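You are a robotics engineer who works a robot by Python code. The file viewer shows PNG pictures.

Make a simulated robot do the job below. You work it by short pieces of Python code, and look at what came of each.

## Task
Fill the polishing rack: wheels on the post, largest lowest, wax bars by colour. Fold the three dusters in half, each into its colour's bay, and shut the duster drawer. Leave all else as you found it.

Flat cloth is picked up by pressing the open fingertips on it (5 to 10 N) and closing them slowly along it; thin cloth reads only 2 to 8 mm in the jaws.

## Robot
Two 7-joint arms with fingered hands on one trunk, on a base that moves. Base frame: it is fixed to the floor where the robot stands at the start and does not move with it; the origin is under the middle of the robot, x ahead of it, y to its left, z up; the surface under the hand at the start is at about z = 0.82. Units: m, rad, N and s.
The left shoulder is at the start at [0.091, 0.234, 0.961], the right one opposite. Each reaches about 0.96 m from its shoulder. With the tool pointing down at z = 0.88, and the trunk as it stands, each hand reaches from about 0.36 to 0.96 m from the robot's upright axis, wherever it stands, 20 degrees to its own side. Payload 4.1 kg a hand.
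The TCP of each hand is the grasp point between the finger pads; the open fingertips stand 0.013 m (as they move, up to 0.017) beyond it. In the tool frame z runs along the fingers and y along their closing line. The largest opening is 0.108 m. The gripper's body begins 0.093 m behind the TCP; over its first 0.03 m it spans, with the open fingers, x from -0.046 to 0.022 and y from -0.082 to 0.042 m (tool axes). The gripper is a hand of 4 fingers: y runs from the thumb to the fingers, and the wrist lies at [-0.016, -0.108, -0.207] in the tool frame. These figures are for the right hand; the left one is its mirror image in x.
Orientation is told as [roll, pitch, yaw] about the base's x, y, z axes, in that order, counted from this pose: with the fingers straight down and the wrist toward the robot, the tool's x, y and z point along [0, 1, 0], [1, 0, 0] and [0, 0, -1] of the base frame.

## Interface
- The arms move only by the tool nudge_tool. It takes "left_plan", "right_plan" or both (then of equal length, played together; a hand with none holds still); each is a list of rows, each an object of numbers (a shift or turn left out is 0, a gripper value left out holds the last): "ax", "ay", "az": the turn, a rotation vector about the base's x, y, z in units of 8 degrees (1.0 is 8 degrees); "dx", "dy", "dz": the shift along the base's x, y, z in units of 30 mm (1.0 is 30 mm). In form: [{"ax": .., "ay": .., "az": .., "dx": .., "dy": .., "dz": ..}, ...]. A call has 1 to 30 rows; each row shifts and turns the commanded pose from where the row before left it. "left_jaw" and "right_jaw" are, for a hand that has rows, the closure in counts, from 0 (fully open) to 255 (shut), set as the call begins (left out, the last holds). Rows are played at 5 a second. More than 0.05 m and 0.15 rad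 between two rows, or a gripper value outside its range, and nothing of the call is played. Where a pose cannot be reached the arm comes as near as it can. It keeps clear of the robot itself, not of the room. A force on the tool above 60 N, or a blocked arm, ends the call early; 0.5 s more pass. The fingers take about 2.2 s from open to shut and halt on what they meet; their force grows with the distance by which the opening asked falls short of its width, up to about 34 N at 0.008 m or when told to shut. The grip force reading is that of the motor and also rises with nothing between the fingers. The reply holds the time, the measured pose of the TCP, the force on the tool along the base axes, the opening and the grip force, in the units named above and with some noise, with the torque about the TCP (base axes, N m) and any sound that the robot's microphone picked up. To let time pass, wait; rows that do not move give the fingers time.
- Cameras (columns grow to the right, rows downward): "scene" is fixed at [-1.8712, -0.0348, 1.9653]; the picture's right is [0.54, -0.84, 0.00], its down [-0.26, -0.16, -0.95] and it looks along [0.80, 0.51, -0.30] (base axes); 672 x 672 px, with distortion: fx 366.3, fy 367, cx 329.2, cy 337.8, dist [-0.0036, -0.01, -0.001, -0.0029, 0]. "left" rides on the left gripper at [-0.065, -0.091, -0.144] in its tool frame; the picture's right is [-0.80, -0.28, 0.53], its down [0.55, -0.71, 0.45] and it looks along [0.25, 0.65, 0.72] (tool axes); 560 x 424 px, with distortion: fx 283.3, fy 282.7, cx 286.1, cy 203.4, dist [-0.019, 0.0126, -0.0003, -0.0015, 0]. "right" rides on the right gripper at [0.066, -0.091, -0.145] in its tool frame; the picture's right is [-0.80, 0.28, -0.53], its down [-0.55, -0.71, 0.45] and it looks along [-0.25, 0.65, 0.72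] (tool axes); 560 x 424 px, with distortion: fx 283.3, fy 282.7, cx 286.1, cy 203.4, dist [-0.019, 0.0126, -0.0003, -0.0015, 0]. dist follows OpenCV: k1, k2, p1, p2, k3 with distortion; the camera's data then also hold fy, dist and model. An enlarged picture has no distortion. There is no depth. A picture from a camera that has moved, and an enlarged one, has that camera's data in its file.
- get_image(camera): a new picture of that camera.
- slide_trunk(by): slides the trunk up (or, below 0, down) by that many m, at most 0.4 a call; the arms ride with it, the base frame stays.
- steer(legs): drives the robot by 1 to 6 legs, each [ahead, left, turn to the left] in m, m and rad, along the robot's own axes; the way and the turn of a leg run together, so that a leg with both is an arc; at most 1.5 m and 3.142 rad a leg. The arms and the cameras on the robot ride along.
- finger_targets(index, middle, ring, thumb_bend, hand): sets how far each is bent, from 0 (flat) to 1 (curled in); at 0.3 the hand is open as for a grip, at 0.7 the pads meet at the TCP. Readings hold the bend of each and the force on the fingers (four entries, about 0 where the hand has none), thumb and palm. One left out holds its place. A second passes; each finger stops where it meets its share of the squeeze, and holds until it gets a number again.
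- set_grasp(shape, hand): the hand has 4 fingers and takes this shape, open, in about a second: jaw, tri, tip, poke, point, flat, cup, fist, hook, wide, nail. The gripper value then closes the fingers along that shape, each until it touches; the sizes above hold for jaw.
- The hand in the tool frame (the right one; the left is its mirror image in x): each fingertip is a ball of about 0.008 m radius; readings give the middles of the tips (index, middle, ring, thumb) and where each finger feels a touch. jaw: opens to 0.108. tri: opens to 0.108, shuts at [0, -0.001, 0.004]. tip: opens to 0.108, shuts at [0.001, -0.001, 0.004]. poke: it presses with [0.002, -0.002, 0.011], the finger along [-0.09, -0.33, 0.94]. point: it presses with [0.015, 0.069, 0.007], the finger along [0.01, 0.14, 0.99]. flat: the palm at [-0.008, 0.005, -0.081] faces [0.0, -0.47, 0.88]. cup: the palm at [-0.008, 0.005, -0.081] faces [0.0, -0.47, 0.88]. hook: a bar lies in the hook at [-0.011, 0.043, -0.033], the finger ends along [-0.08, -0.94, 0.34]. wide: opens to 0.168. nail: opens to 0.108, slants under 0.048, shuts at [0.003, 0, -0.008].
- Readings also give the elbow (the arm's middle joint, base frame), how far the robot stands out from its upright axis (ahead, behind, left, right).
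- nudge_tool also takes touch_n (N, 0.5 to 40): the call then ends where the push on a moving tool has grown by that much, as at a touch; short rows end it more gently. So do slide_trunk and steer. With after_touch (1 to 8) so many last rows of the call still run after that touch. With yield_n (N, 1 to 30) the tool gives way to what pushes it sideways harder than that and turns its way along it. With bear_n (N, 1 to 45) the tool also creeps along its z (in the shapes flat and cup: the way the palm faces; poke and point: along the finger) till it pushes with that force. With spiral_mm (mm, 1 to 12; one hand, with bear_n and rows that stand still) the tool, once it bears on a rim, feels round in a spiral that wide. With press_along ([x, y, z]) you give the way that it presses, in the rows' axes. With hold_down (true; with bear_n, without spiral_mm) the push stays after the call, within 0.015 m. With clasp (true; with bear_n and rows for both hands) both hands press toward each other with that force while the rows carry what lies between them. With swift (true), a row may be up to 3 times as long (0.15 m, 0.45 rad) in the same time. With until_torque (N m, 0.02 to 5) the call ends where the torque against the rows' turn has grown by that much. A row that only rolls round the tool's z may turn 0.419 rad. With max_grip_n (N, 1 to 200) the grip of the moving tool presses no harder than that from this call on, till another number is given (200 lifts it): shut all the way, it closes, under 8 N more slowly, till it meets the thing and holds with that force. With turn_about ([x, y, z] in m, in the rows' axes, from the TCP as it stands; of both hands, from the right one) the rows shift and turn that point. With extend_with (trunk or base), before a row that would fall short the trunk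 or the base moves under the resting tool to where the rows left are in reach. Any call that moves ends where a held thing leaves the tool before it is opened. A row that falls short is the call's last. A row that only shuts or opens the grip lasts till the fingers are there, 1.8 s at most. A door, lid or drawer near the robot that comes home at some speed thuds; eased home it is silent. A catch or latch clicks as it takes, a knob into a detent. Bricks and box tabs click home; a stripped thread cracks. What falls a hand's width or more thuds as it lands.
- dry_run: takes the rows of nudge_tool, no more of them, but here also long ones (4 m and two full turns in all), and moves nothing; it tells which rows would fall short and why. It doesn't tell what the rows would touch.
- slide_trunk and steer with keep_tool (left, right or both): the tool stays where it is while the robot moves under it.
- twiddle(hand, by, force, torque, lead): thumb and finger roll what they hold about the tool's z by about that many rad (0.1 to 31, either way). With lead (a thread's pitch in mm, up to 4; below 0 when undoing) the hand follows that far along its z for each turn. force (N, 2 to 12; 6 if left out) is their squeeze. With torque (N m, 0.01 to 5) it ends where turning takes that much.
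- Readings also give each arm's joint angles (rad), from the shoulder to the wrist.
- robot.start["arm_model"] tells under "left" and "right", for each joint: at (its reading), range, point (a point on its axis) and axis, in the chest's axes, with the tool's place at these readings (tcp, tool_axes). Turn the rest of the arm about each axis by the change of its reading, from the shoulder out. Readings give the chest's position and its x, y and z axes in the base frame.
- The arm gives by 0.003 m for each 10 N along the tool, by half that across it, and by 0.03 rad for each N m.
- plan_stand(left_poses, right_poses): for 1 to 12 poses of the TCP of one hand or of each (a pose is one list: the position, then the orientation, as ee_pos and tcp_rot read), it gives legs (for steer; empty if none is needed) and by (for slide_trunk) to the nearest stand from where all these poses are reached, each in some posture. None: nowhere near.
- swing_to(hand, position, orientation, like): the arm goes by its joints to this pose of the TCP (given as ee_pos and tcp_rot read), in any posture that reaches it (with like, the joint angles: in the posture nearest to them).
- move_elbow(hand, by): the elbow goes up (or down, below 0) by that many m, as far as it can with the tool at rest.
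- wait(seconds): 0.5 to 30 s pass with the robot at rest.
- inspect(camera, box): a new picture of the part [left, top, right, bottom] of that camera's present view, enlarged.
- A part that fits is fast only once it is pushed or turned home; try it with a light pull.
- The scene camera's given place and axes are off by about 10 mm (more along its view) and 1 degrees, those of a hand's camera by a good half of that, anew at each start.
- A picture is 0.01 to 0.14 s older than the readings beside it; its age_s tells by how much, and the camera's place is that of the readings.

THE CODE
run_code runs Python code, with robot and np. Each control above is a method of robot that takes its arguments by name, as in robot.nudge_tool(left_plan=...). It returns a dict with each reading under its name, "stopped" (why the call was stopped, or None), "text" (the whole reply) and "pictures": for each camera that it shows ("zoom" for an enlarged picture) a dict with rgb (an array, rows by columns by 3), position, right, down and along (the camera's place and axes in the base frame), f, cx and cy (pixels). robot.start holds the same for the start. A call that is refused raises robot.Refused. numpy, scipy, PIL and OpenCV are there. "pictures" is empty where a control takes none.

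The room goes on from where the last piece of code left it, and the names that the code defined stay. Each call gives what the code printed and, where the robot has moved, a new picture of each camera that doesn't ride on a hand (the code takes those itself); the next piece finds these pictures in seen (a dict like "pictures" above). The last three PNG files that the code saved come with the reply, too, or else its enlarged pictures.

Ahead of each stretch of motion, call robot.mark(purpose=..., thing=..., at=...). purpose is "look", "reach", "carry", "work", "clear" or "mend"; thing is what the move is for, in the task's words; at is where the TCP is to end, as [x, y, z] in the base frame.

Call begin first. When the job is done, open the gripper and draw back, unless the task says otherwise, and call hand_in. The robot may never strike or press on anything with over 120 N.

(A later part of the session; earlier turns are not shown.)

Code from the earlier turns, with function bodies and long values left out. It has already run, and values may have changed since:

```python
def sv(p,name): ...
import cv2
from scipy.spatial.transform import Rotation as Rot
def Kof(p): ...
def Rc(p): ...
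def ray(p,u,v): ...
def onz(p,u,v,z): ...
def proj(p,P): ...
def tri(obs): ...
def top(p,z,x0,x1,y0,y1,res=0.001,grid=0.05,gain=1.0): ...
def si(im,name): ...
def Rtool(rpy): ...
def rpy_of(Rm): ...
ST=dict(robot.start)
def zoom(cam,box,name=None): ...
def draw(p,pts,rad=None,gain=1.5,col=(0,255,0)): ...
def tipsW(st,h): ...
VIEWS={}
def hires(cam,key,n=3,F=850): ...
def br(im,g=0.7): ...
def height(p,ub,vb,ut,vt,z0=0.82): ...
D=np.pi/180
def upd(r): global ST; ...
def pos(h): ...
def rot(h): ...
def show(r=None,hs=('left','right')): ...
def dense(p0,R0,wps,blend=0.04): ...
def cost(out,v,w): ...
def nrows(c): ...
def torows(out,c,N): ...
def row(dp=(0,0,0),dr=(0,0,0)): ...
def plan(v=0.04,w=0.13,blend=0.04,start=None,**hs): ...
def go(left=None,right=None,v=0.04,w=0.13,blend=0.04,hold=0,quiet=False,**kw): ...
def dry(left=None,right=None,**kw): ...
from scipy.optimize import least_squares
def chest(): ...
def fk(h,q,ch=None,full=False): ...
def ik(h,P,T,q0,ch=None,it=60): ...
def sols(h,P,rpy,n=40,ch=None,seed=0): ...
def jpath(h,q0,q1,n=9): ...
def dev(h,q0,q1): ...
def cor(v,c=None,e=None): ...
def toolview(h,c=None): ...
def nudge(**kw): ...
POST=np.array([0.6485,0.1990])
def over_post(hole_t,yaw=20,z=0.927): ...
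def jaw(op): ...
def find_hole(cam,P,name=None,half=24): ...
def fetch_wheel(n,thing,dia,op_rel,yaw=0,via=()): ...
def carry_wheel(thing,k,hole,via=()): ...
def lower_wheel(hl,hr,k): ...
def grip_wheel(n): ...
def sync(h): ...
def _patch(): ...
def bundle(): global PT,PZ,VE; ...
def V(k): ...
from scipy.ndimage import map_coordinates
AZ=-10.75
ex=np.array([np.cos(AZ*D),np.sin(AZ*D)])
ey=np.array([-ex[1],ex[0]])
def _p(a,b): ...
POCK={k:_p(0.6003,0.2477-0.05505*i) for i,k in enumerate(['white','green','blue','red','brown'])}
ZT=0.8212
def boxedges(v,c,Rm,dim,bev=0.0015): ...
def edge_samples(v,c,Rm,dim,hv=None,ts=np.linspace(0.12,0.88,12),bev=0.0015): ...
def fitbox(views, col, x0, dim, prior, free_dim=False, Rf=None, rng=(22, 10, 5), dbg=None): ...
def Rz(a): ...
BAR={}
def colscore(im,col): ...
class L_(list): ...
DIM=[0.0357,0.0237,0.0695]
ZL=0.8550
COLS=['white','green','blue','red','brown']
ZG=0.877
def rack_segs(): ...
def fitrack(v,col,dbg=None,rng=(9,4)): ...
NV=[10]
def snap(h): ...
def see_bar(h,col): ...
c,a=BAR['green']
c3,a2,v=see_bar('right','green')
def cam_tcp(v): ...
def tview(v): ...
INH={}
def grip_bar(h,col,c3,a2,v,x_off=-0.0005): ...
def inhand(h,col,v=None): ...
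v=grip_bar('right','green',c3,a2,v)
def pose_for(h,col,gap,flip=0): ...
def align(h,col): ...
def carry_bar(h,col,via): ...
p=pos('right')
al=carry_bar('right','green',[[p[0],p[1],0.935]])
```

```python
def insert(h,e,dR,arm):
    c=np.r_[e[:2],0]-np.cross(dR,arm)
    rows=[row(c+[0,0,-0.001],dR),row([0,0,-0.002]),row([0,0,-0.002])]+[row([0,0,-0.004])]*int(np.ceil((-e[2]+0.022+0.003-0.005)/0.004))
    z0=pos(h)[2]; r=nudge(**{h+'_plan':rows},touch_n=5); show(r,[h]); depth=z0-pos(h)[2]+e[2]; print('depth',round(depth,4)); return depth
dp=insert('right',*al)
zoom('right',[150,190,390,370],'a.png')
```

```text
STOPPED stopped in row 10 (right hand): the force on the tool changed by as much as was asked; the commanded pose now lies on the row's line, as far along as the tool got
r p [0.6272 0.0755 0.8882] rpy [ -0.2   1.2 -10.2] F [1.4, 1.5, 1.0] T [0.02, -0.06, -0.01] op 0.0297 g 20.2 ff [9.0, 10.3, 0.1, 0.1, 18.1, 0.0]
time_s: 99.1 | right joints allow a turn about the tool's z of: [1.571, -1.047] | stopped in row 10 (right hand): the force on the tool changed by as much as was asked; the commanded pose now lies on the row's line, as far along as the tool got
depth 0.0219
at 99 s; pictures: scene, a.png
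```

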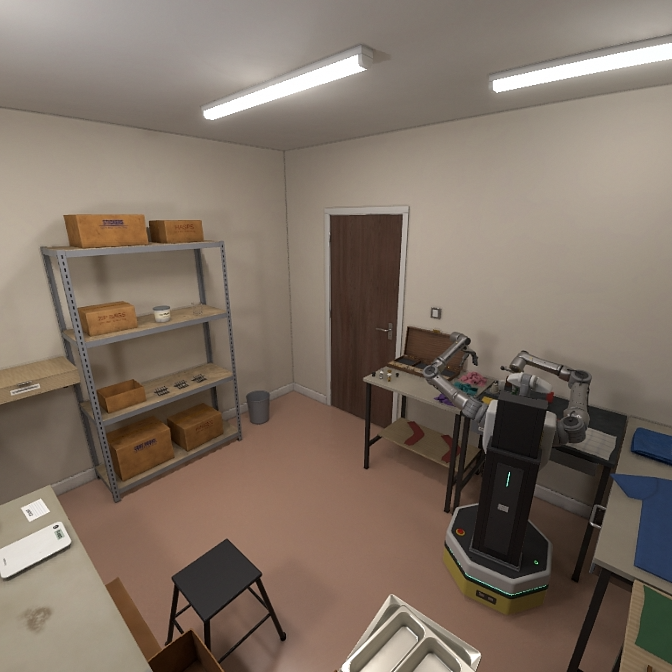

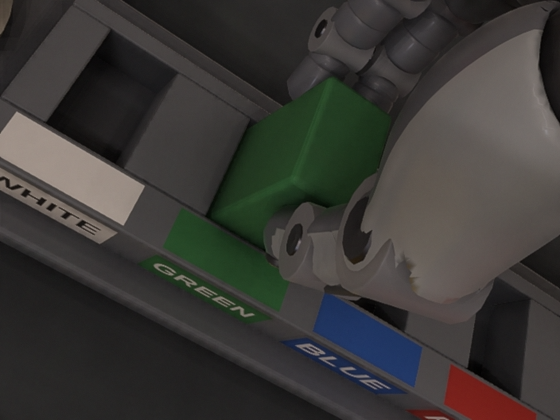

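```python
def fetch_bar(h,col,prev,via=(),zc=0.94):
    c,a=BAR[col]; p=pos(h)
    wps=[[p[0],p[1],zc+0.005],*via,([c[0],c[1],zc],[0,0,a]),[c[0],c[1],ZG]]
    d=robot.dry_run(**plan(**{h:wps+[[c[0],c[1],0.94],([*POCK[col],0.92],[0,0,AZ])]},v=0.06,w=0.25))
    if 'every row' not in d['text']: print(d['text']); return
    robot.mark(purpose='clear',thing=prev,at=[p[0],p[1],zc])
    nudge(**{h+'_plan':[row()],h+'_jaw':jaw(0.054)})
    robot.mark(purpose='reach',thing=col+' wax bar',at=[c[0],c[1],ZG])
    go(**{h:wps},blend=0.025); print(ST[h+'_joint angles'])
    return see_bar(h,col)
sb=fetch_bar('right','red','green wax bar')
if sb and np.linalg.norm(sb[0]-BAR['red'][0])<0.004: v=grip_bar('right','red',*sb)
```

```text
r p [ 0.7056 -0.1302  0.8775] rpy [  0.   -0.2 -91.1] F [0.4, 0.5, -0.1] T [0.02, 0.0, -0.02] op 0.0563 g 0.0 ff [0.1, 0.0, 0.0, 0.1, 0.1, 0.0]
time_s: 104.2 | right joints allow a turn about the tool's z of: [0.524, -2.094]
[2.028, 0.518, -1.988, 0.913, -1.321, 1.817, -0.979]
red seen [ 0.7041 -0.1295  0.8561] -91.1 was [ 0.7044 -0.1309  0.8556] -90.9 71 0.1
bar in tool [-0.0007 -0.001   0.0217]
r p [ 0.7052 -0.1291  0.8773] rpy [ -0.   -0.2 -91.1] F [-1.0, -0.5, 0.1] T [0.02, 0.0, 0.02] op 0.0325 g 19.7 ff [5.9, 7.3, 0.0, 0.1, 13.1, 0.0]
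[[0.009, 0.0214, 0.0041], [-0.009, 0.0214, 0.004], [-0.0265, -0.0077, -0.0619], [-0.0016, -0.0256, 0.0027]]
in hand [-0.001  -0.0022  0.0216] turn [-1.8  0.1 -0.2] bottom [-0.001  -0.0013  0.0563] 57 0.06
at 106 s; pictures: scene, a.png
```

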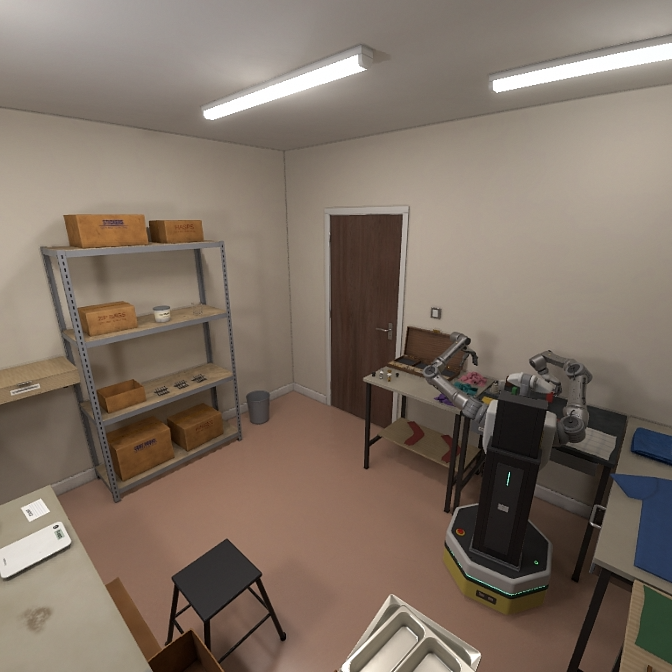

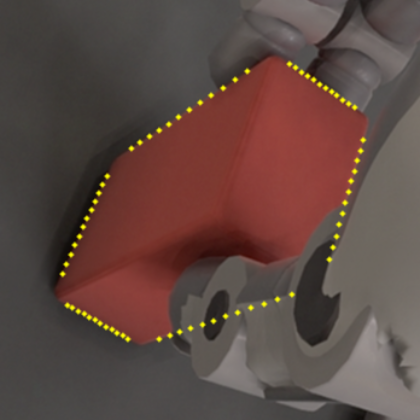

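```python
p=pos('right')
al=carry_bar('right','red',[[p[0],p[1],0.935]])
if al and np.linalg.norm(al[0][:2])<0.003 and np.abs(al[1]).max()<2*D:
    dp=insert('right',*al); zoom('right',[150,190,390,370],'c.png')
```

```text
r p [ 0.6082 -0.0324  0.9163] rpy [ -0.1   1.9 -10.9] F [-0.2, -0.1, -0.9] T [-0.03, 0.03, 0.01] op 0.0282 g 20.2 ff [8.2, 10.1, 0.0, 0.0, 18.3, 0.0]
time_s: 109.7 | right joints allow a turn about the tool's z of: [2.269, -1.047]
[2.157, 0.822, -1.74, 1.649, -1.545, 1.267, -1.696]
in hand [-0.0005 -0.0023  0.0217] turn [ 0.8 -0.  -0.2] bottom [-0.0005 -0.0018  0.0565] 58 0.06
rack [ 0.4 -0.9  0.  -4. ] 132 0.62 | to go (ex,ey,z) mm [ 1.42  0.89 -5.06] turn [-0.07 -1.07 -0.49]
STOPPED stopped in row 10 (right hand): the force on the tool changed by as much as was asked; the commanded pose now lies on the row's line, as far along as the tool got
r p [ 0.6081 -0.0311  0.8891] rpy [  0.1   0.9 -11.4] F [-0.5, 0.1, 0.1] T [-0.04, 0.0, -0.06] op 0.0289 g 20.1 ff [8.1, 10.9, 0.0, 0.0, 18.8, 0.0]
time_s: 112.4 | right joints allow a turn about the tool's z of: [5.236, -1.047] | stopped in row 10 (right hand): the force on the tool changed by as much as was asked; the commanded pose now lies on the row's line, as far along as the tool got
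depth 0.0221
at 112 s; pictures: scene, a.png, b.png, c.png
```

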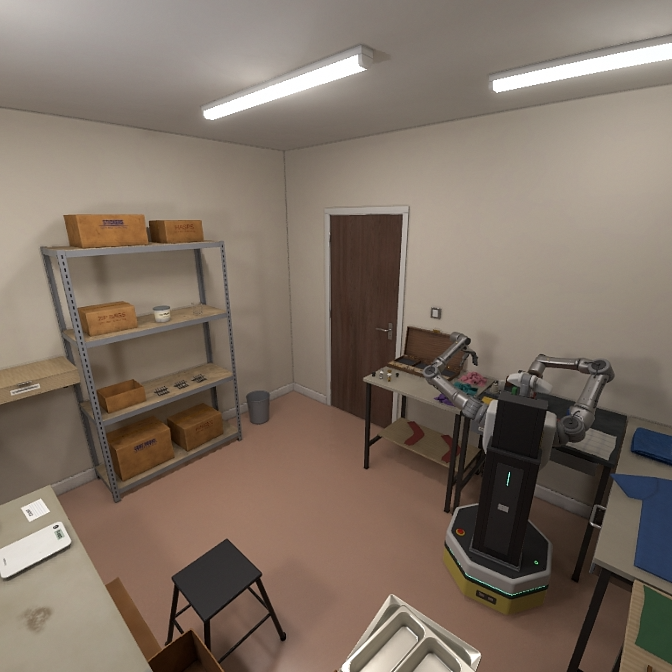

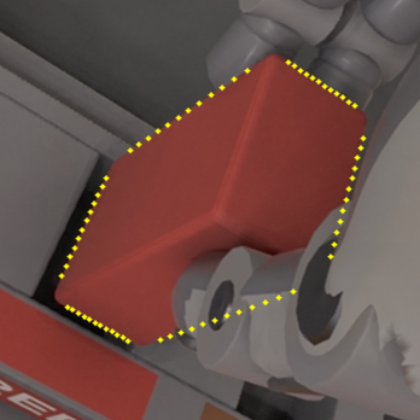

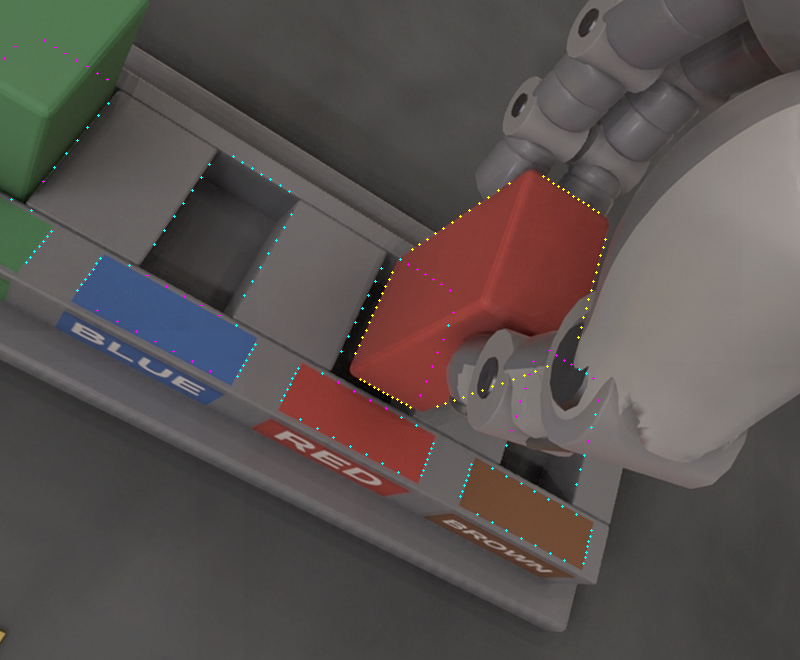

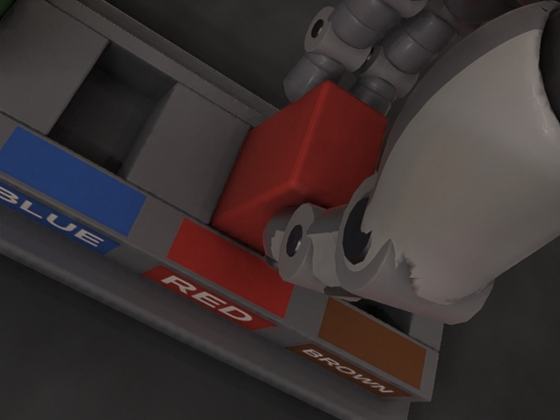

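```python
sb=fetch_bar('right','blue','red wax bar')
if sb and np.linalg.norm(sb[0]-BAR['blue'][0])<0.004:
    si(br(sb[2]['rgb']),'c.png'); KB=NV[0]
    v=grip_bar('right','blue',*sb)
```

```text
r p [ 0.5112 -0.2428  0.8773] rpy [ -0.2   0.2 -25.4] F [-0.7, -0.4, -0.4] T [0.01, 0.01, 0.03] op 0.0561 g 0.0 ff [0.0, 0.0, 0.0, 0.1, 0.0, 0.0]
time_s: 116.8 | right joints allow a turn about the tool's z of: [5.061, -1.047]
[2.183, 1.358, -1.864, 2.162, -1.707, 1.354, -1.496]
blue seen [ 0.5102 -0.2417  0.8558] -25.5 was [ 0.5097 -0.2427  0.8559] -25.6 72 0.02
bar in tool [ 0.0002 -0.0011  0.0217]
r p [ 0.5102 -0.243   0.8772] rpy [ -0.2   0.3 -25.4] F [0.6, -0.5, -0.9] T [0.02, -0.02, 0.01] op 0.0287 g 20.1 ff [8.9, 9.6, 0.0, 0.0, 18.5, 0.0]
[[0.0095, 0.0222, 0.0046], [-0.0096, 0.0219, 0.0038], [-0.027, -0.0074, -0.0663], [-0.002, -0.0248, 0.0024]]
in hand [ 0.0002 -0.0011  0.0217] turn [ 0.2 -0.1 -0.3] bottom [ 0.0003 -0.0012  0.0565] 59 0.06
at 119 s; pictures: scene, c.png, a.png
```

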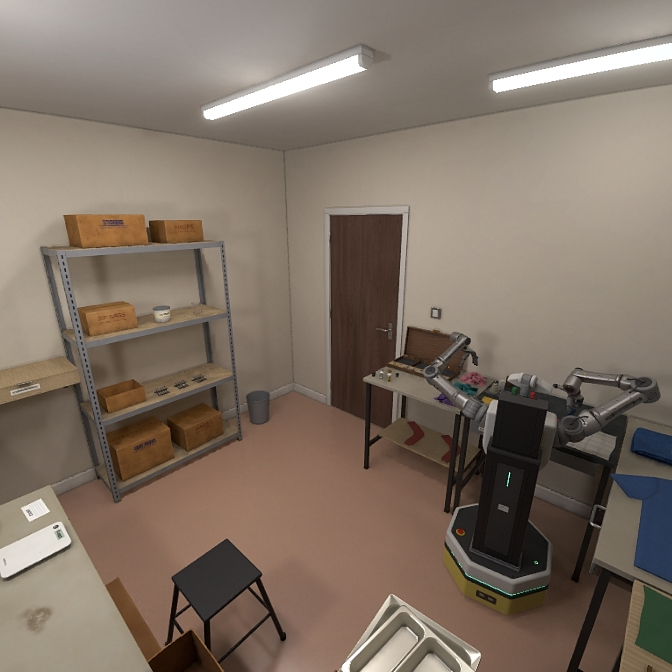

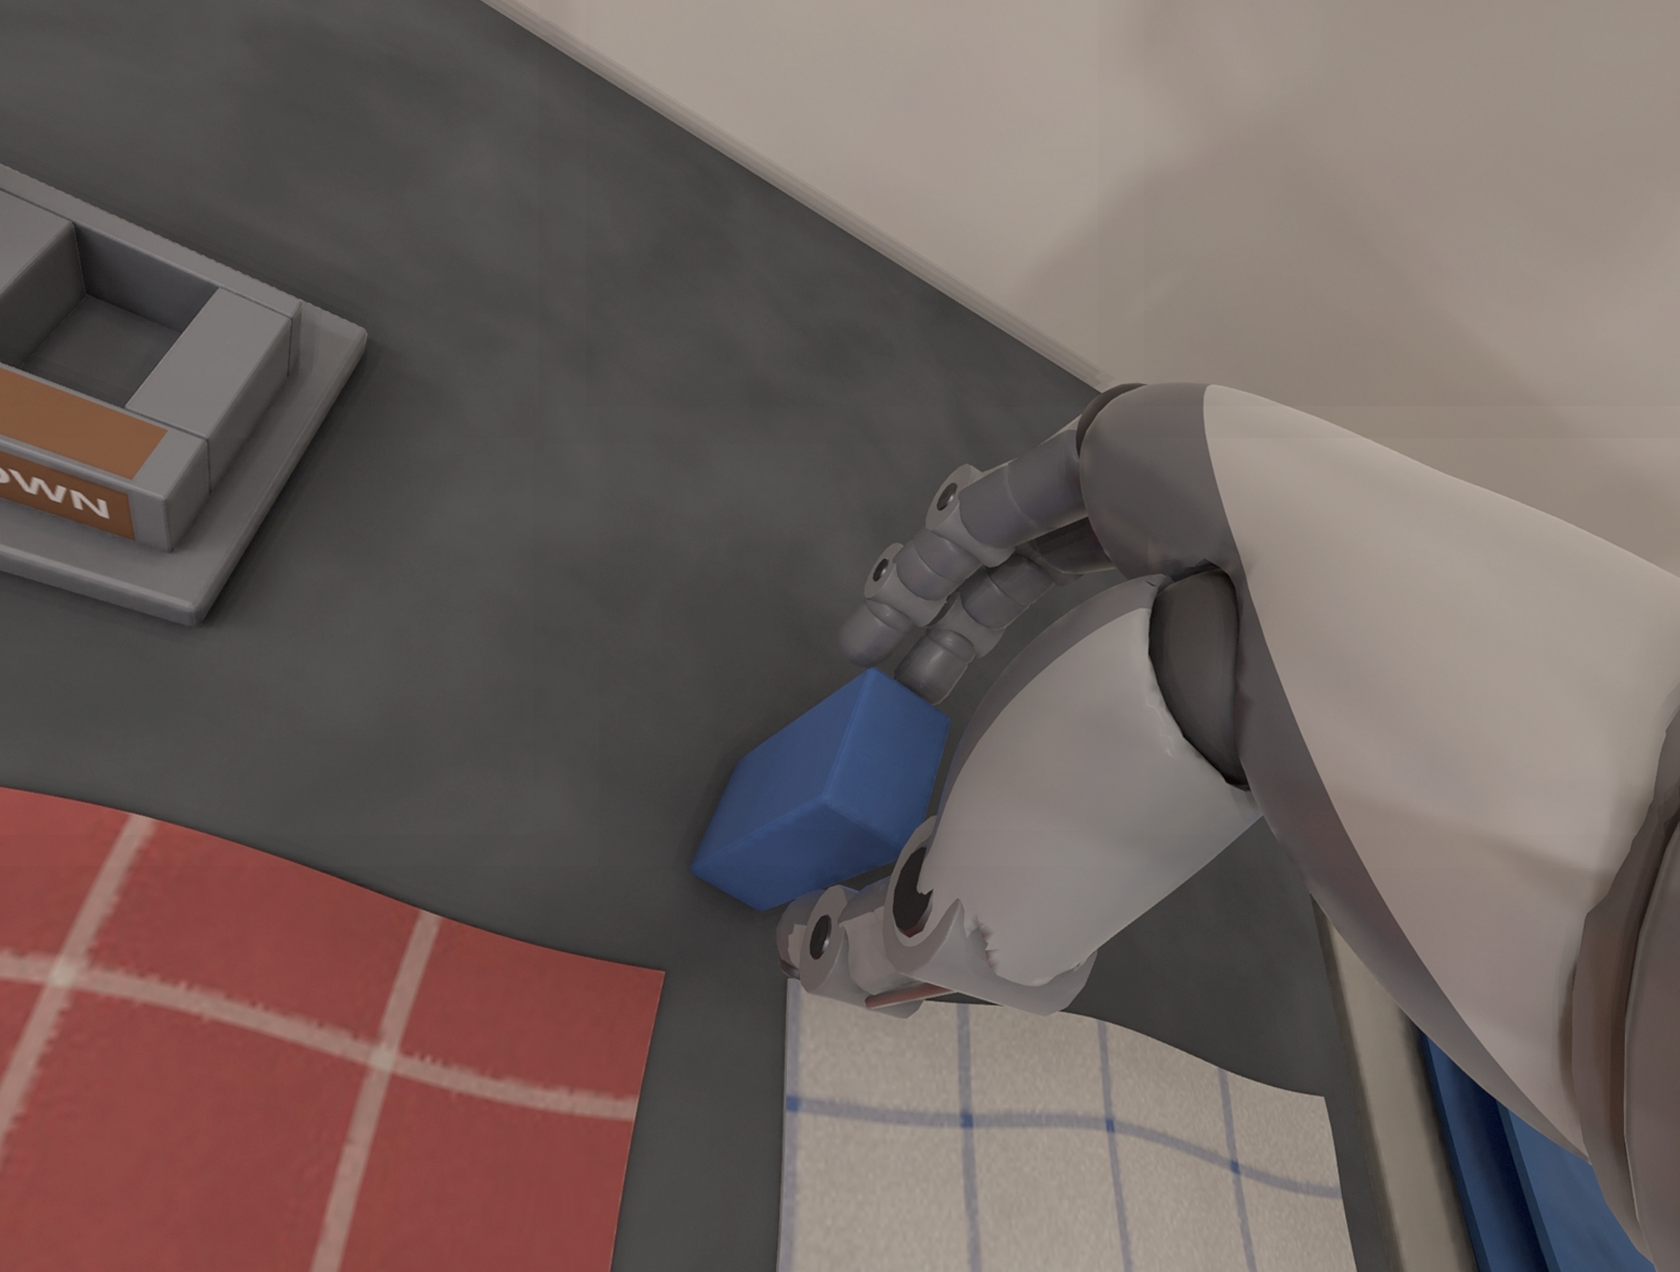

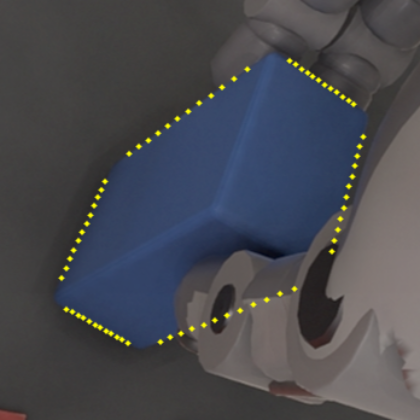

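```python
p=pos('right'); P,T=pose_for('right','blue',0.005)
al=carry_bar('right','blue',[[p[0],p[1],0.93],([0.56,-0.11,0.98],T),[P[0],P[1],0.98]])
if al and np.linalg.norm(al[0][:2])<0.003 and np.abs(al[1]).max()<2*D:
    dp=insert('right',*al); zoom('right',[150,190,390,370],'c.png')
```

```text
r p [0.6164 0.0239 0.9146] rpy [ -0.   -0.5 -11.4] F [0.1, 0.0, -1.0] T [-0.02, 0.01, 0.0] op 0.0286 g 20.1 ff [8.9, 10.0, 0.0, 0.1, 19.0, 0.1]
time_s: 122.5 | right joints allow a turn about the tool's z of: [1.92, -1.047]
[2.175, 0.675, -1.731, 1.553, -1.562, 1.281, -1.628]
in hand [ 0.0003 -0.0014  0.0216] turn [ 0.2  0.  -0.1] bottom [ 0.0003 -0.0015  0.0564] 59 0.08
rack [ 0.4  0.  -0.2  2.8] 177 0.6 | to go (ex,ey,z) mm [ 0.3  -1.44 -3.01] turn [0.01 0.37 0.49]
r p [0.6165 0.0236 0.8888] rpy [  0.3  -0.1 -10.8] F [0.9, 0.4, 3.3] T [-0.02, -0.02, 0.02] op 0.0286 g 20.2 ff [9.4, 10.7, 0.0, 0.1, 19.0, 0.1]
time_s: 124.8 | right joints allow a turn about the tool's z of: [2.094, -1.047]
depth 0.0228
at 125 s; pictures: scene, a.png, b.png, c.png
```

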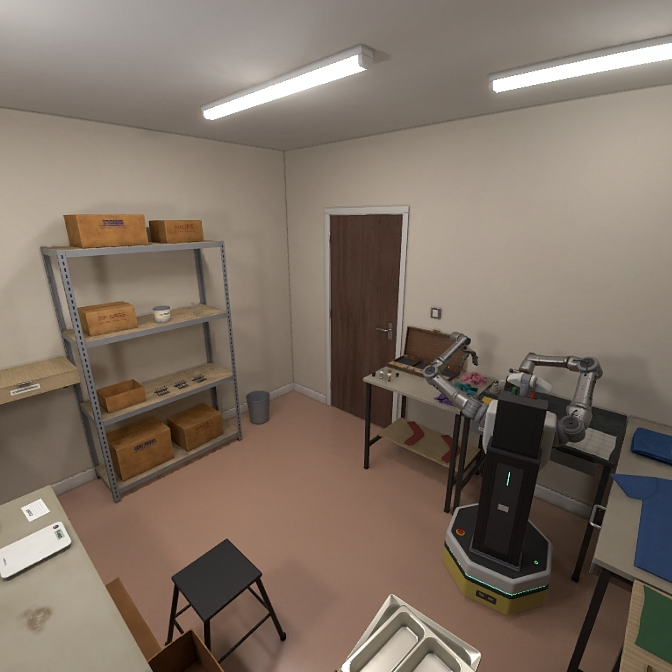

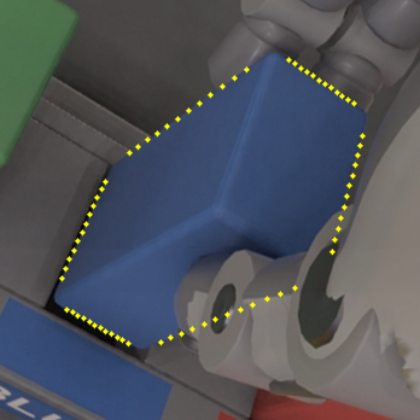

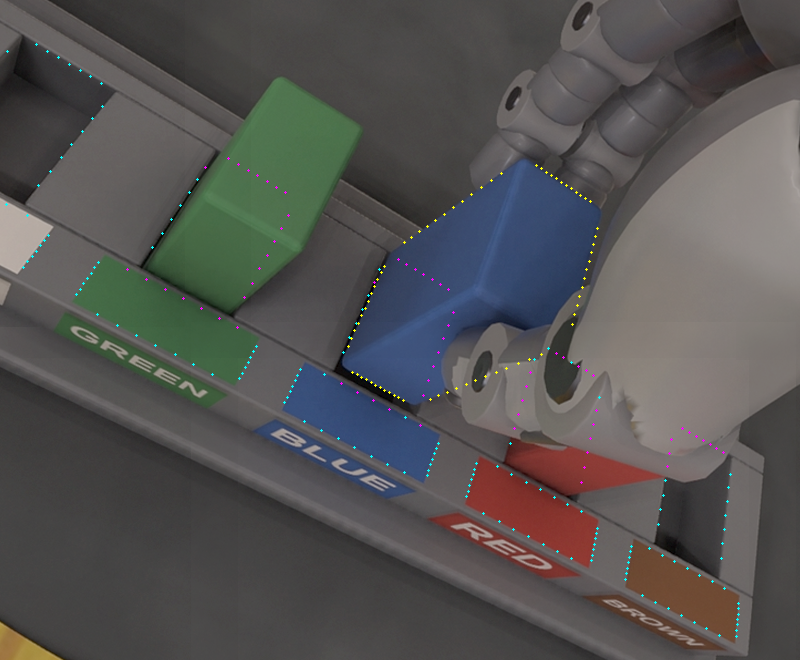

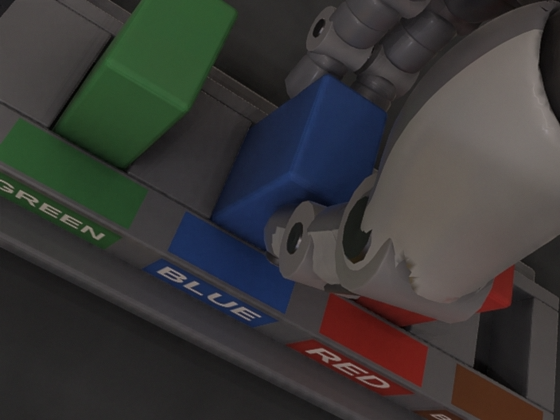

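```python
c,a=BAR['white']; p=pos('right')
wl=[[0.70,0.33,0.975],([c[0],c[1],0.945],[0,0,a]),[c[0],c[1],ZG]]
wr=[[p[0],p[1],0.96],([0.62,-0.36,1.03],[0,0,-10])]
r=dry(left=wl,right=wr)
if 'every row' in r['text']:
    robot.mark(purpose='clear',thing='blue wax bar',at=[0.62,-0.36,1.03])
    nudge(right_plan=[row()],right_jaw=jaw(0.06))
    robot.mark(purpose='reach',thing='white wax bar',at=[c[0],c[1],ZG])
    upd(robot.set_grasp(shape='tri',hand='left'))
    r=go(left=wl,right=wr,blend=0.025,left_jaw=jaw(0.054)); print(ST['left_joint angles'],ST['right_joint angles'],ST['left_fingertips'])
    sb=see_bar('left','white'); si(draw(sb[2],list(tipsW(ST,'left')),0.008,1.2),'b.png')
```

```text
13 every row is in reach
left fingertips at the last pose, as now bent (base frame): [[0.77, 0.115, 0.873], [0.785, 0.127, 0.873], [0.798, 0.139, 0.877], [0.702, 0.218, 0.874]]
right fingertips at the last pose, as now bent (base frame): [[0.643, -0.355, 1.024], [0.64, -0.374, 1.024], [0.61, -0.387, 1.099], [0.595, -0.359, 1.025]]
l p [0.7359 0.1646 0.8789] rpy [ -0.3  -0.2 -49.2] F [-0.4, 0.2, -0.7] T [0.0, 0.0, 0.01] op 0.0549 g 0.1 ff [0.0, 0.1, 0.0, 0.0, 0.0, 0.0]
r p [ 0.6195 -0.3598  1.0292] rpy [ -0.3  -0.2 -10.2] F [0.2, -0.8, 0.1] T [0.02, 0.01, 0.05] op 0.0611 g 0.2 ff [0.1, 0.0, 0.0, 0.1, 0.0, 0.0]
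time_s: 131.4 | left joints allow a turn about the tool's z of: [1.222, -2.967] | right joints allow a turn about the tool's z of: [2.094, -0.349]
[1.286, 0.881, -0.731, 1.587, 1.471, -1.353, 0.059] [2.168, 1.491, -1.754, 1.552, -1.457, 1.297, -2.491] [[-0.0097, 0.0369, 0.0052], [0.0099, 0.0348, 0.0044], [0.0271, -0.0077, -0.0604], [0.0029, -0.0359, 0.0027]]
white seen [0.7355 0.1659 0.8563] -49.7 was [0.7367 0.1672 0.8563] -49.4 55 0.23
at 131 s; pictures: scene, a.png, b.png
```

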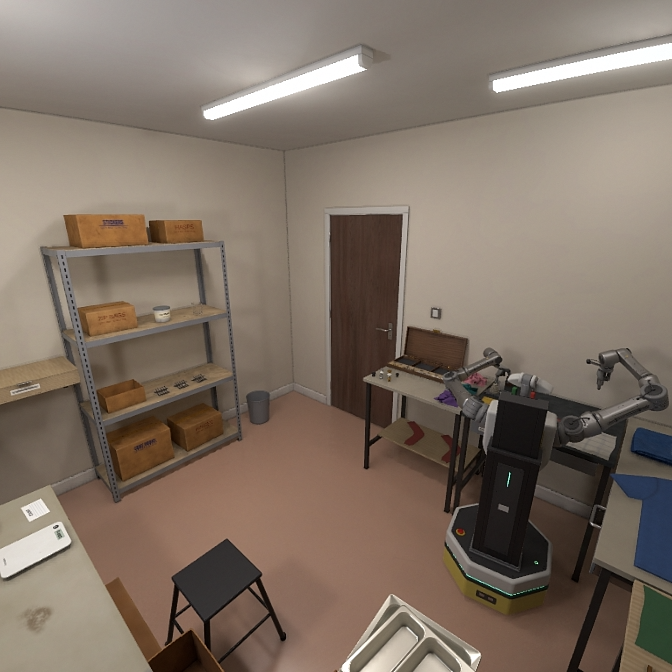

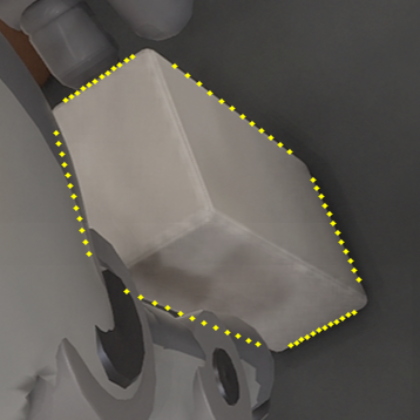

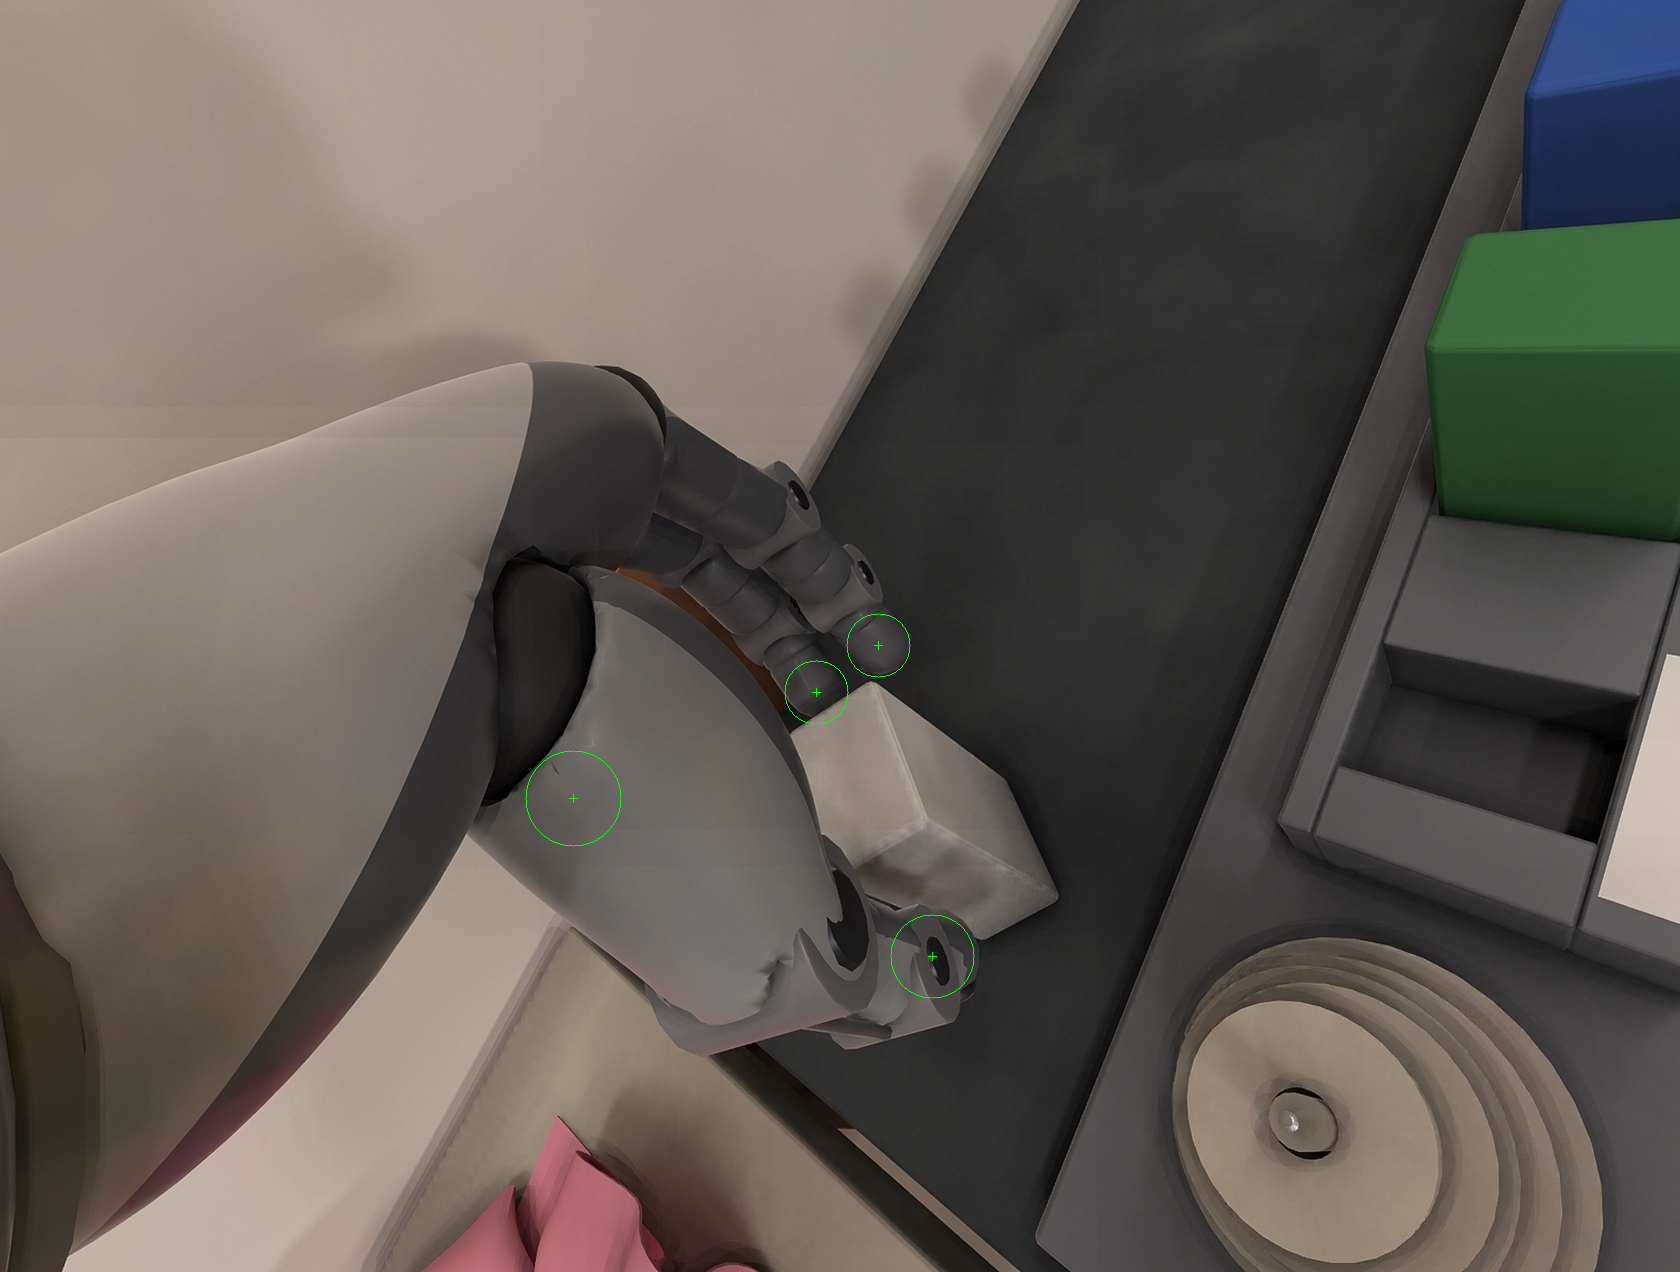

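```python
v=grip_bar('left','white',*sb)
p=pos('left')
if 0.024<ST['left_opening']<0.036: al=carry_bar('left','white',[[p[0],p[1],0.942],([0.69,0.125,0.94],[0,0,-20])])
```

```text
bar in tool [ 0.002  -0.0011  0.0224]
l p [0.7367 0.1679 0.8782] rpy [ -0.3  -0.1 -49.2] F [1.1, -1.0, 0.8] T [-0.06, 0.02, 0.0] op 0.0293 g 20.2 ff [9.5, 8.8, 0.0, 0.0, 18.1, 0.0]
[[-0.0101, 0.0208, 0.0041], [0.0092, 0.0224, 0.004], [0.0273, -0.0063, -0.0657], [0.002, -0.0242, 0.0026]]
in hand [0.0011 0.0007 0.025 ] turn [1.3 0.2 0.1] bottom [ 0.0013 -0.0002  0.0598] 59 0.3
l p [0.6337 0.1289 0.9205] rpy [  0.1  -1.5 -10.7] F [-0.2, 0.3, -0.7] T [-0.04, 0.02, 0.02] op 0.0288 g 19.9 ff [9.6, 8.9, 0.0, 0.1, 18.5, 0.1]
time_s: 136.4 | left joints allow a turn about the tool's z of: [3.665, -2.618]
[1.347, 0.958, -0.822, 2.112, 1.14, -1.639, 1.145]
in hand [0.0015 0.0008 0.0253] turn [ 0.2  0.6 -0.4] bottom [ 0.0021 -0.0002  0.0601] 59 0.42
rack [-0.9 -0.1  0.4  0.8] 99 0.66 | to go (ex,ey,z) mm [-0.01  0.31 -5.24] turn [-1.11  0.07  0.03]
at 136 s; pictures: scene, a.png, b.png
```

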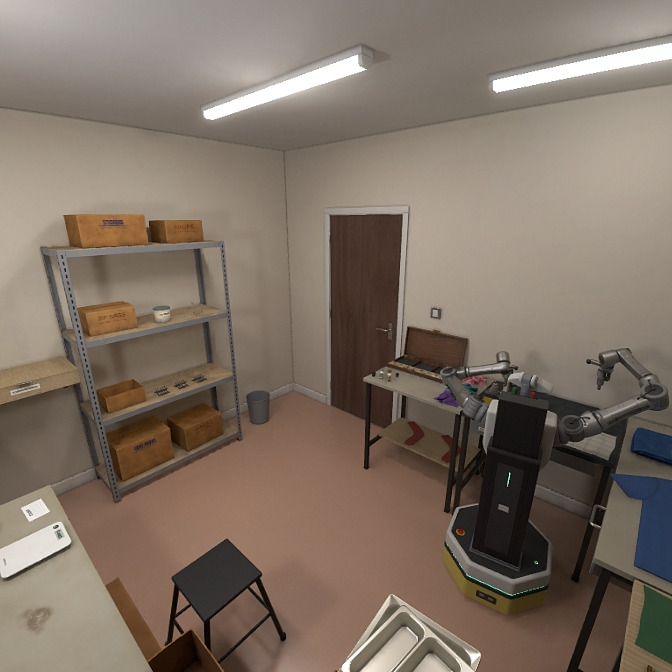

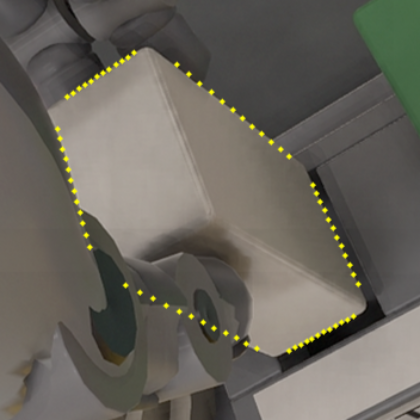

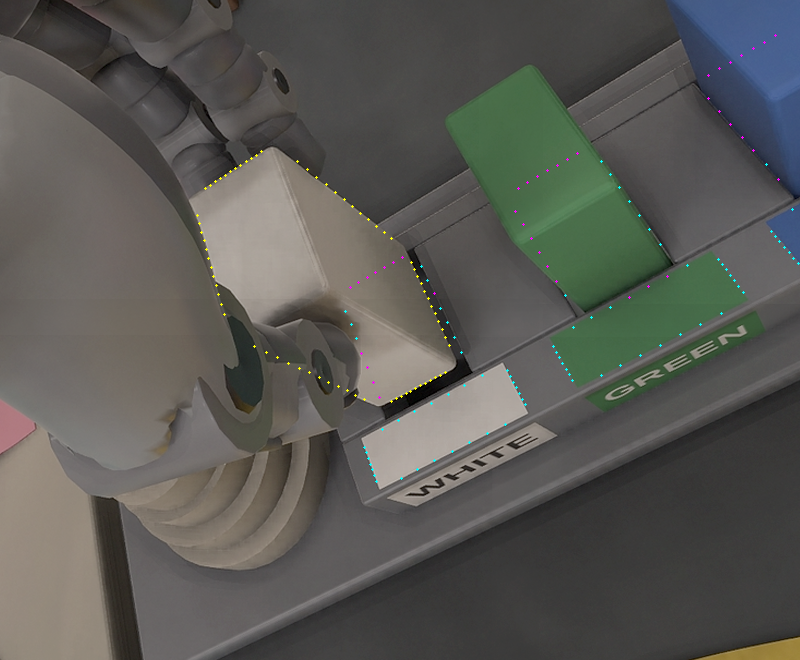

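```python
def inhand(h,col,v=None,z=None):
    v=v or snap(h); b,Rb=INH[h]; dbg=L_(); b=b.copy()
    b2,R2,dim,n,m=fitbox([tview(v)],col,b,DIM,[0.003,0.003,ZPR,0.06,0.06,0.06],False,Rb,rng=(12,6,3),dbg=dbg)
    INH[h]=(b2,R2); si(dbg[0],'a.png')
    print('in hand',b2,'turn',(Rot.from_matrix(R2@Rb.T).as_rotvec()/D).round(1),'bottom',b2-R2[:,2]*DIM[2]/2,n,round(m,2)); return v
ZPR=1e-6
b,Rb=INH['left']; cpos=toolview('left')['position']; INH['left']=(cpos+(b-cpos)*(0.0222-cpos[2])/(b[2]-cpos[2]),Rb); print(INH['left'][0])
al=align('left','white')
```

```text
[ 0.0004 -0.0008  0.0222]
in hand [ 0.0003 -0.0011  0.0222] turn [-1.6  0.9 -0.3] bottom [ 0.0014 -0.0011  0.0569] 56 0.43
rack [-0.8 -0.1  0.3  0.7] 98 0.62 | to go (ex,ey,z) mm [ 1.    1.   -8.38] turn [-1.66  1.81 -0.26]
at 136 s; pictures: a.png, b.png
```

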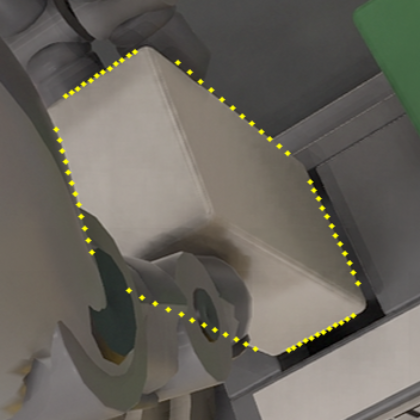

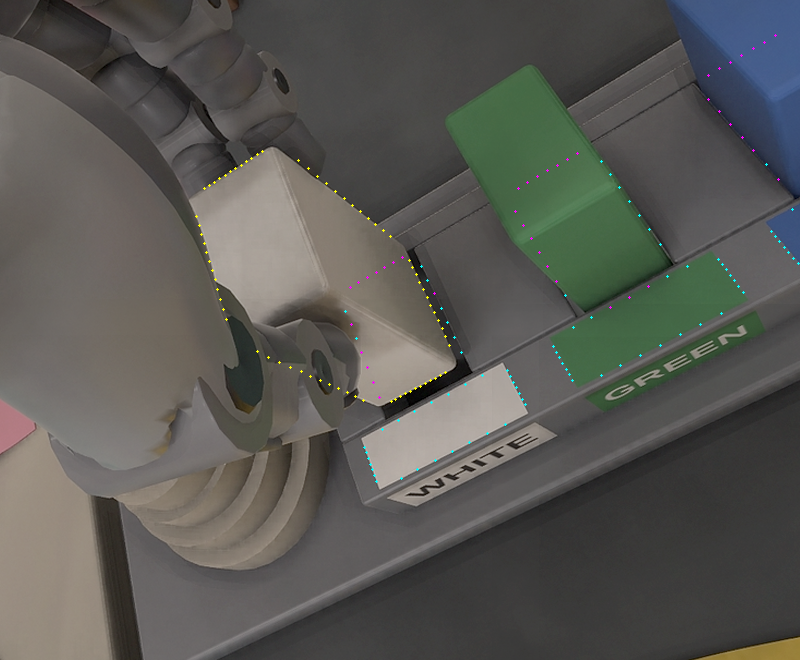

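```python
_mc=map_coordinates
def colscore(im,col):
    im=im.astype('float32'); r,g,b=im[...,0],im[...,1],im[...,2]
    if col=='red': return (r-g)/40
    if col=='green': return (g-r)/20
    if col=='blue': return (b-r)/25
    if col=='brown': return (r-g)/18
    s=(r+g+b)/3/60
    m=np.zeros(s.shape,'uint8'); cv2.fillPoly(m,[np.array([[740,725],[800,742],[870,860],[975,900],[975,1000],[740,1000]])],1)
    s[m>0]=np.nan; return s
al=align('left','white')
INH['left']=(np.array([0.0004,-0.0008,0.0222]),Rtool([0,0,0]).T@np.eye(3)); al=align('left','white')
```

```text
in hand [ 0.0008 -0.001   0.0222] turn [-0.  -1.1  0.9] bottom [ 0.0012 -0.0011  0.0569] 46 0.04
rack [-0.8 -0.1  0.4  0.7] 98 0.58 | to go (ex,ey,z) mm [ 0.95  1.15 -8.35] turn [-0.58  1.63  0.68]
in hand [ 0.0008 -0.0011  0.0222] turn [0.1 0.7 0.8] bottom [ 0.0013 -0.0011  0.0569] 46 0.03
rack [-0.8 -0.1  0.4  0.5] 96 0.57 | to go (ex,ey,z) mm [ 0.96  1.14 -8.32] turn [-0.6   1.61  0.7 ]
at 136 s; pictures: a.png, b.png
```

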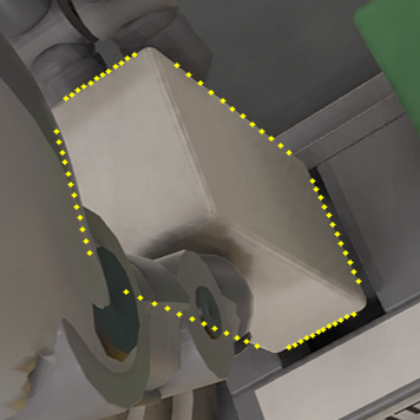

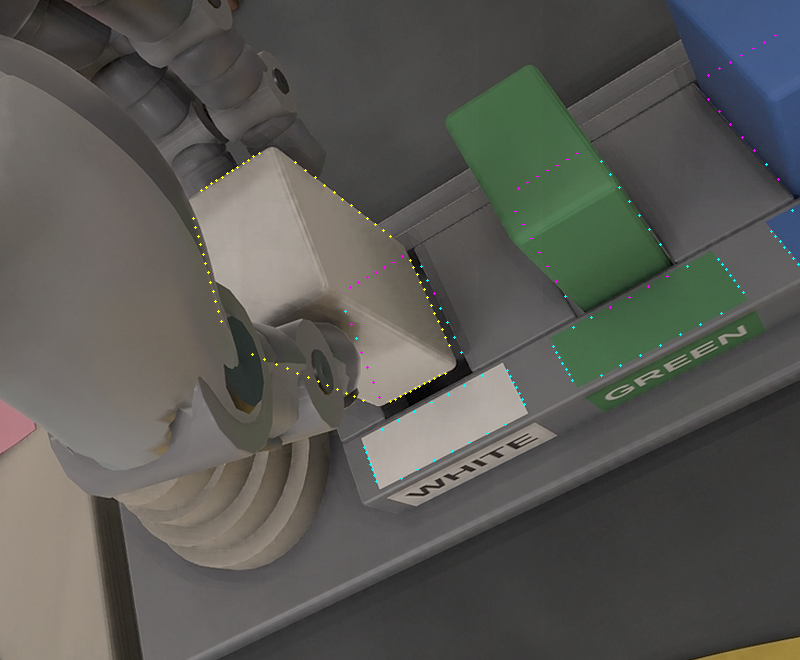

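```python
dp=insert('left',*al); zoom('left',[180,190,420,370],'c.png')
c,a=BAR['brown']; TB=Rot.from_rotvec(np.array([np.cos(a*D),np.sin(a*D),0])*25*D).as_matrix()@Rtool([0,0,a*D])
if TB[0,2]<0: TB=Rot.from_rotvec(np.array([np.cos(a*D),np.sin(a*D),0])*-25*D).as_matrix()@Rtool([0,0,a*D])
print(TB,rpy_of(TB)/D)
G=np.array([c[0],c[1],0.8732])-0.004*TB[:,2]
p=pos('left'); TP=Rz(AZ-a)@TB
wl=[[p[0],p[1],0.95],(G-0.075*TB[:,2],TB),G]
wl2=[G-0.055*TB[:,2],([0.66,-0.08,0.94],TP),[*POCK['brown'],0.93],[*POCK['brown'],0.885]]
r=dry(left=wl+wl2)
```

```text
STOPPED stopped in row 11 (left hand): the force on the tool changed by as much as was asked; the commanded pose now lies on the row's line, as far along as the tool got
l p [0.6386 0.1308 0.8893] rpy [-1.   0.1 -9.8] F [-1.1, -0.8, 0.4] T [0.02, 0.05, 0.02] op 0.0294 g 19.7 ff [9.7, 8.3, 0.0, 0.1, 18.4, 0.0]
time_s: 139.2 | left joints allow a turn about the tool's z of: [3.665, -2.618] | stopped in row 11 (left hand): the force on the tool changed by as much as was asked; the commanded pose now lies on the row's line, as far along as the tool got
depth 0.0229
[[ 0.8479 -0.3531  0.3954]
 [-0.3201 -0.9356 -0.1492]
 [ 0.4226 -0.     -0.9063]] [  25.        0.     -110.6799]
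34 every row is in reach
left fingertips at the last pose, as now bent (base frame): [[0.613, -0.095, 0.878], [0.616, -0.078, 0.886], [0.587, -0.089, 0.961], [0.57, -0.077, 0.884]]
at 139 s; pictures: scene, c.png
```

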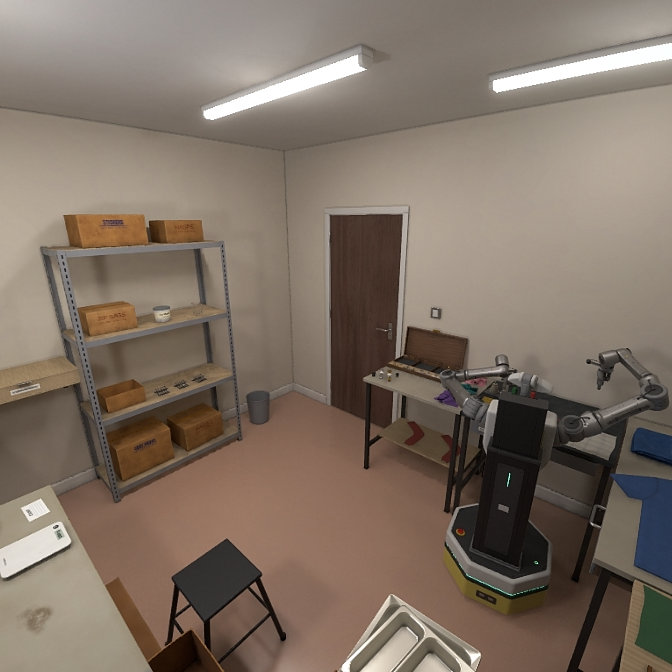

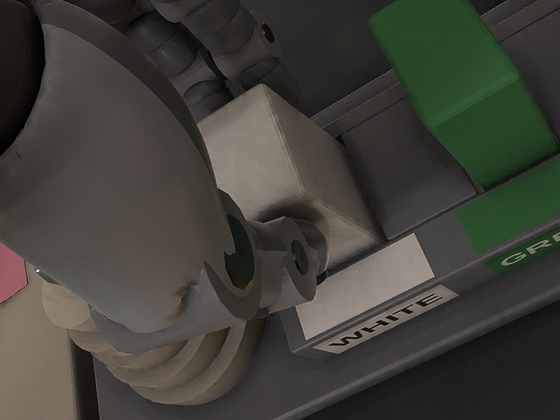

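```python
p=pos('left')
robot.mark(purpose='clear',thing='white wax bar',at=[p[0],p[1],0.95])
nudge(left_plan=[row()],left_jaw=jaw(0.054))
robot.mark(purpose='reach',thing='brown wax bar',at=G.tolist())
r=go(left=[[p[0],p[1],0.95],(G-0.085*TB[:,2],TB),G],blend=0.025,w=0.14); print(ST['left_joint angles'],ST['left_elbow'])
sb=see_bar('left','brown'); si(draw(sb[2],list(tipsW(ST,'left')),0.008,1.2),'b.png')
P,T=cam_tcp(sb[2]); print(T.T@(np.r_[sb[0][:2],0.8732]-P))
```

```text
l p [0.832  0.1307 0.879 ] rpy [  25.     0.  -110.8] F [0.2, 0.4, 0.2] T [0.02, -0.04, -0.01] op 0.0562 g 0.0 ff [0.0, 0.0, 0.0, 0.0, 0.1, 0.1]
time_s: 145.3 | left joints allow a turn about the tool's z of: [0.0, -4.014]
[1.503, 0.55, -0.63, 0.75, 1.717, -1.541, -1.562] [0.467, 0.3108, 0.992]
brown seen [0.8325 0.1291 0.8558] -111.0 was [0.8341 0.1292 0.8563] -110.7 64 0.41
[-0.001   0.0007  0.0054]
at 145 s; pictures: scene, a.png, b.png
```

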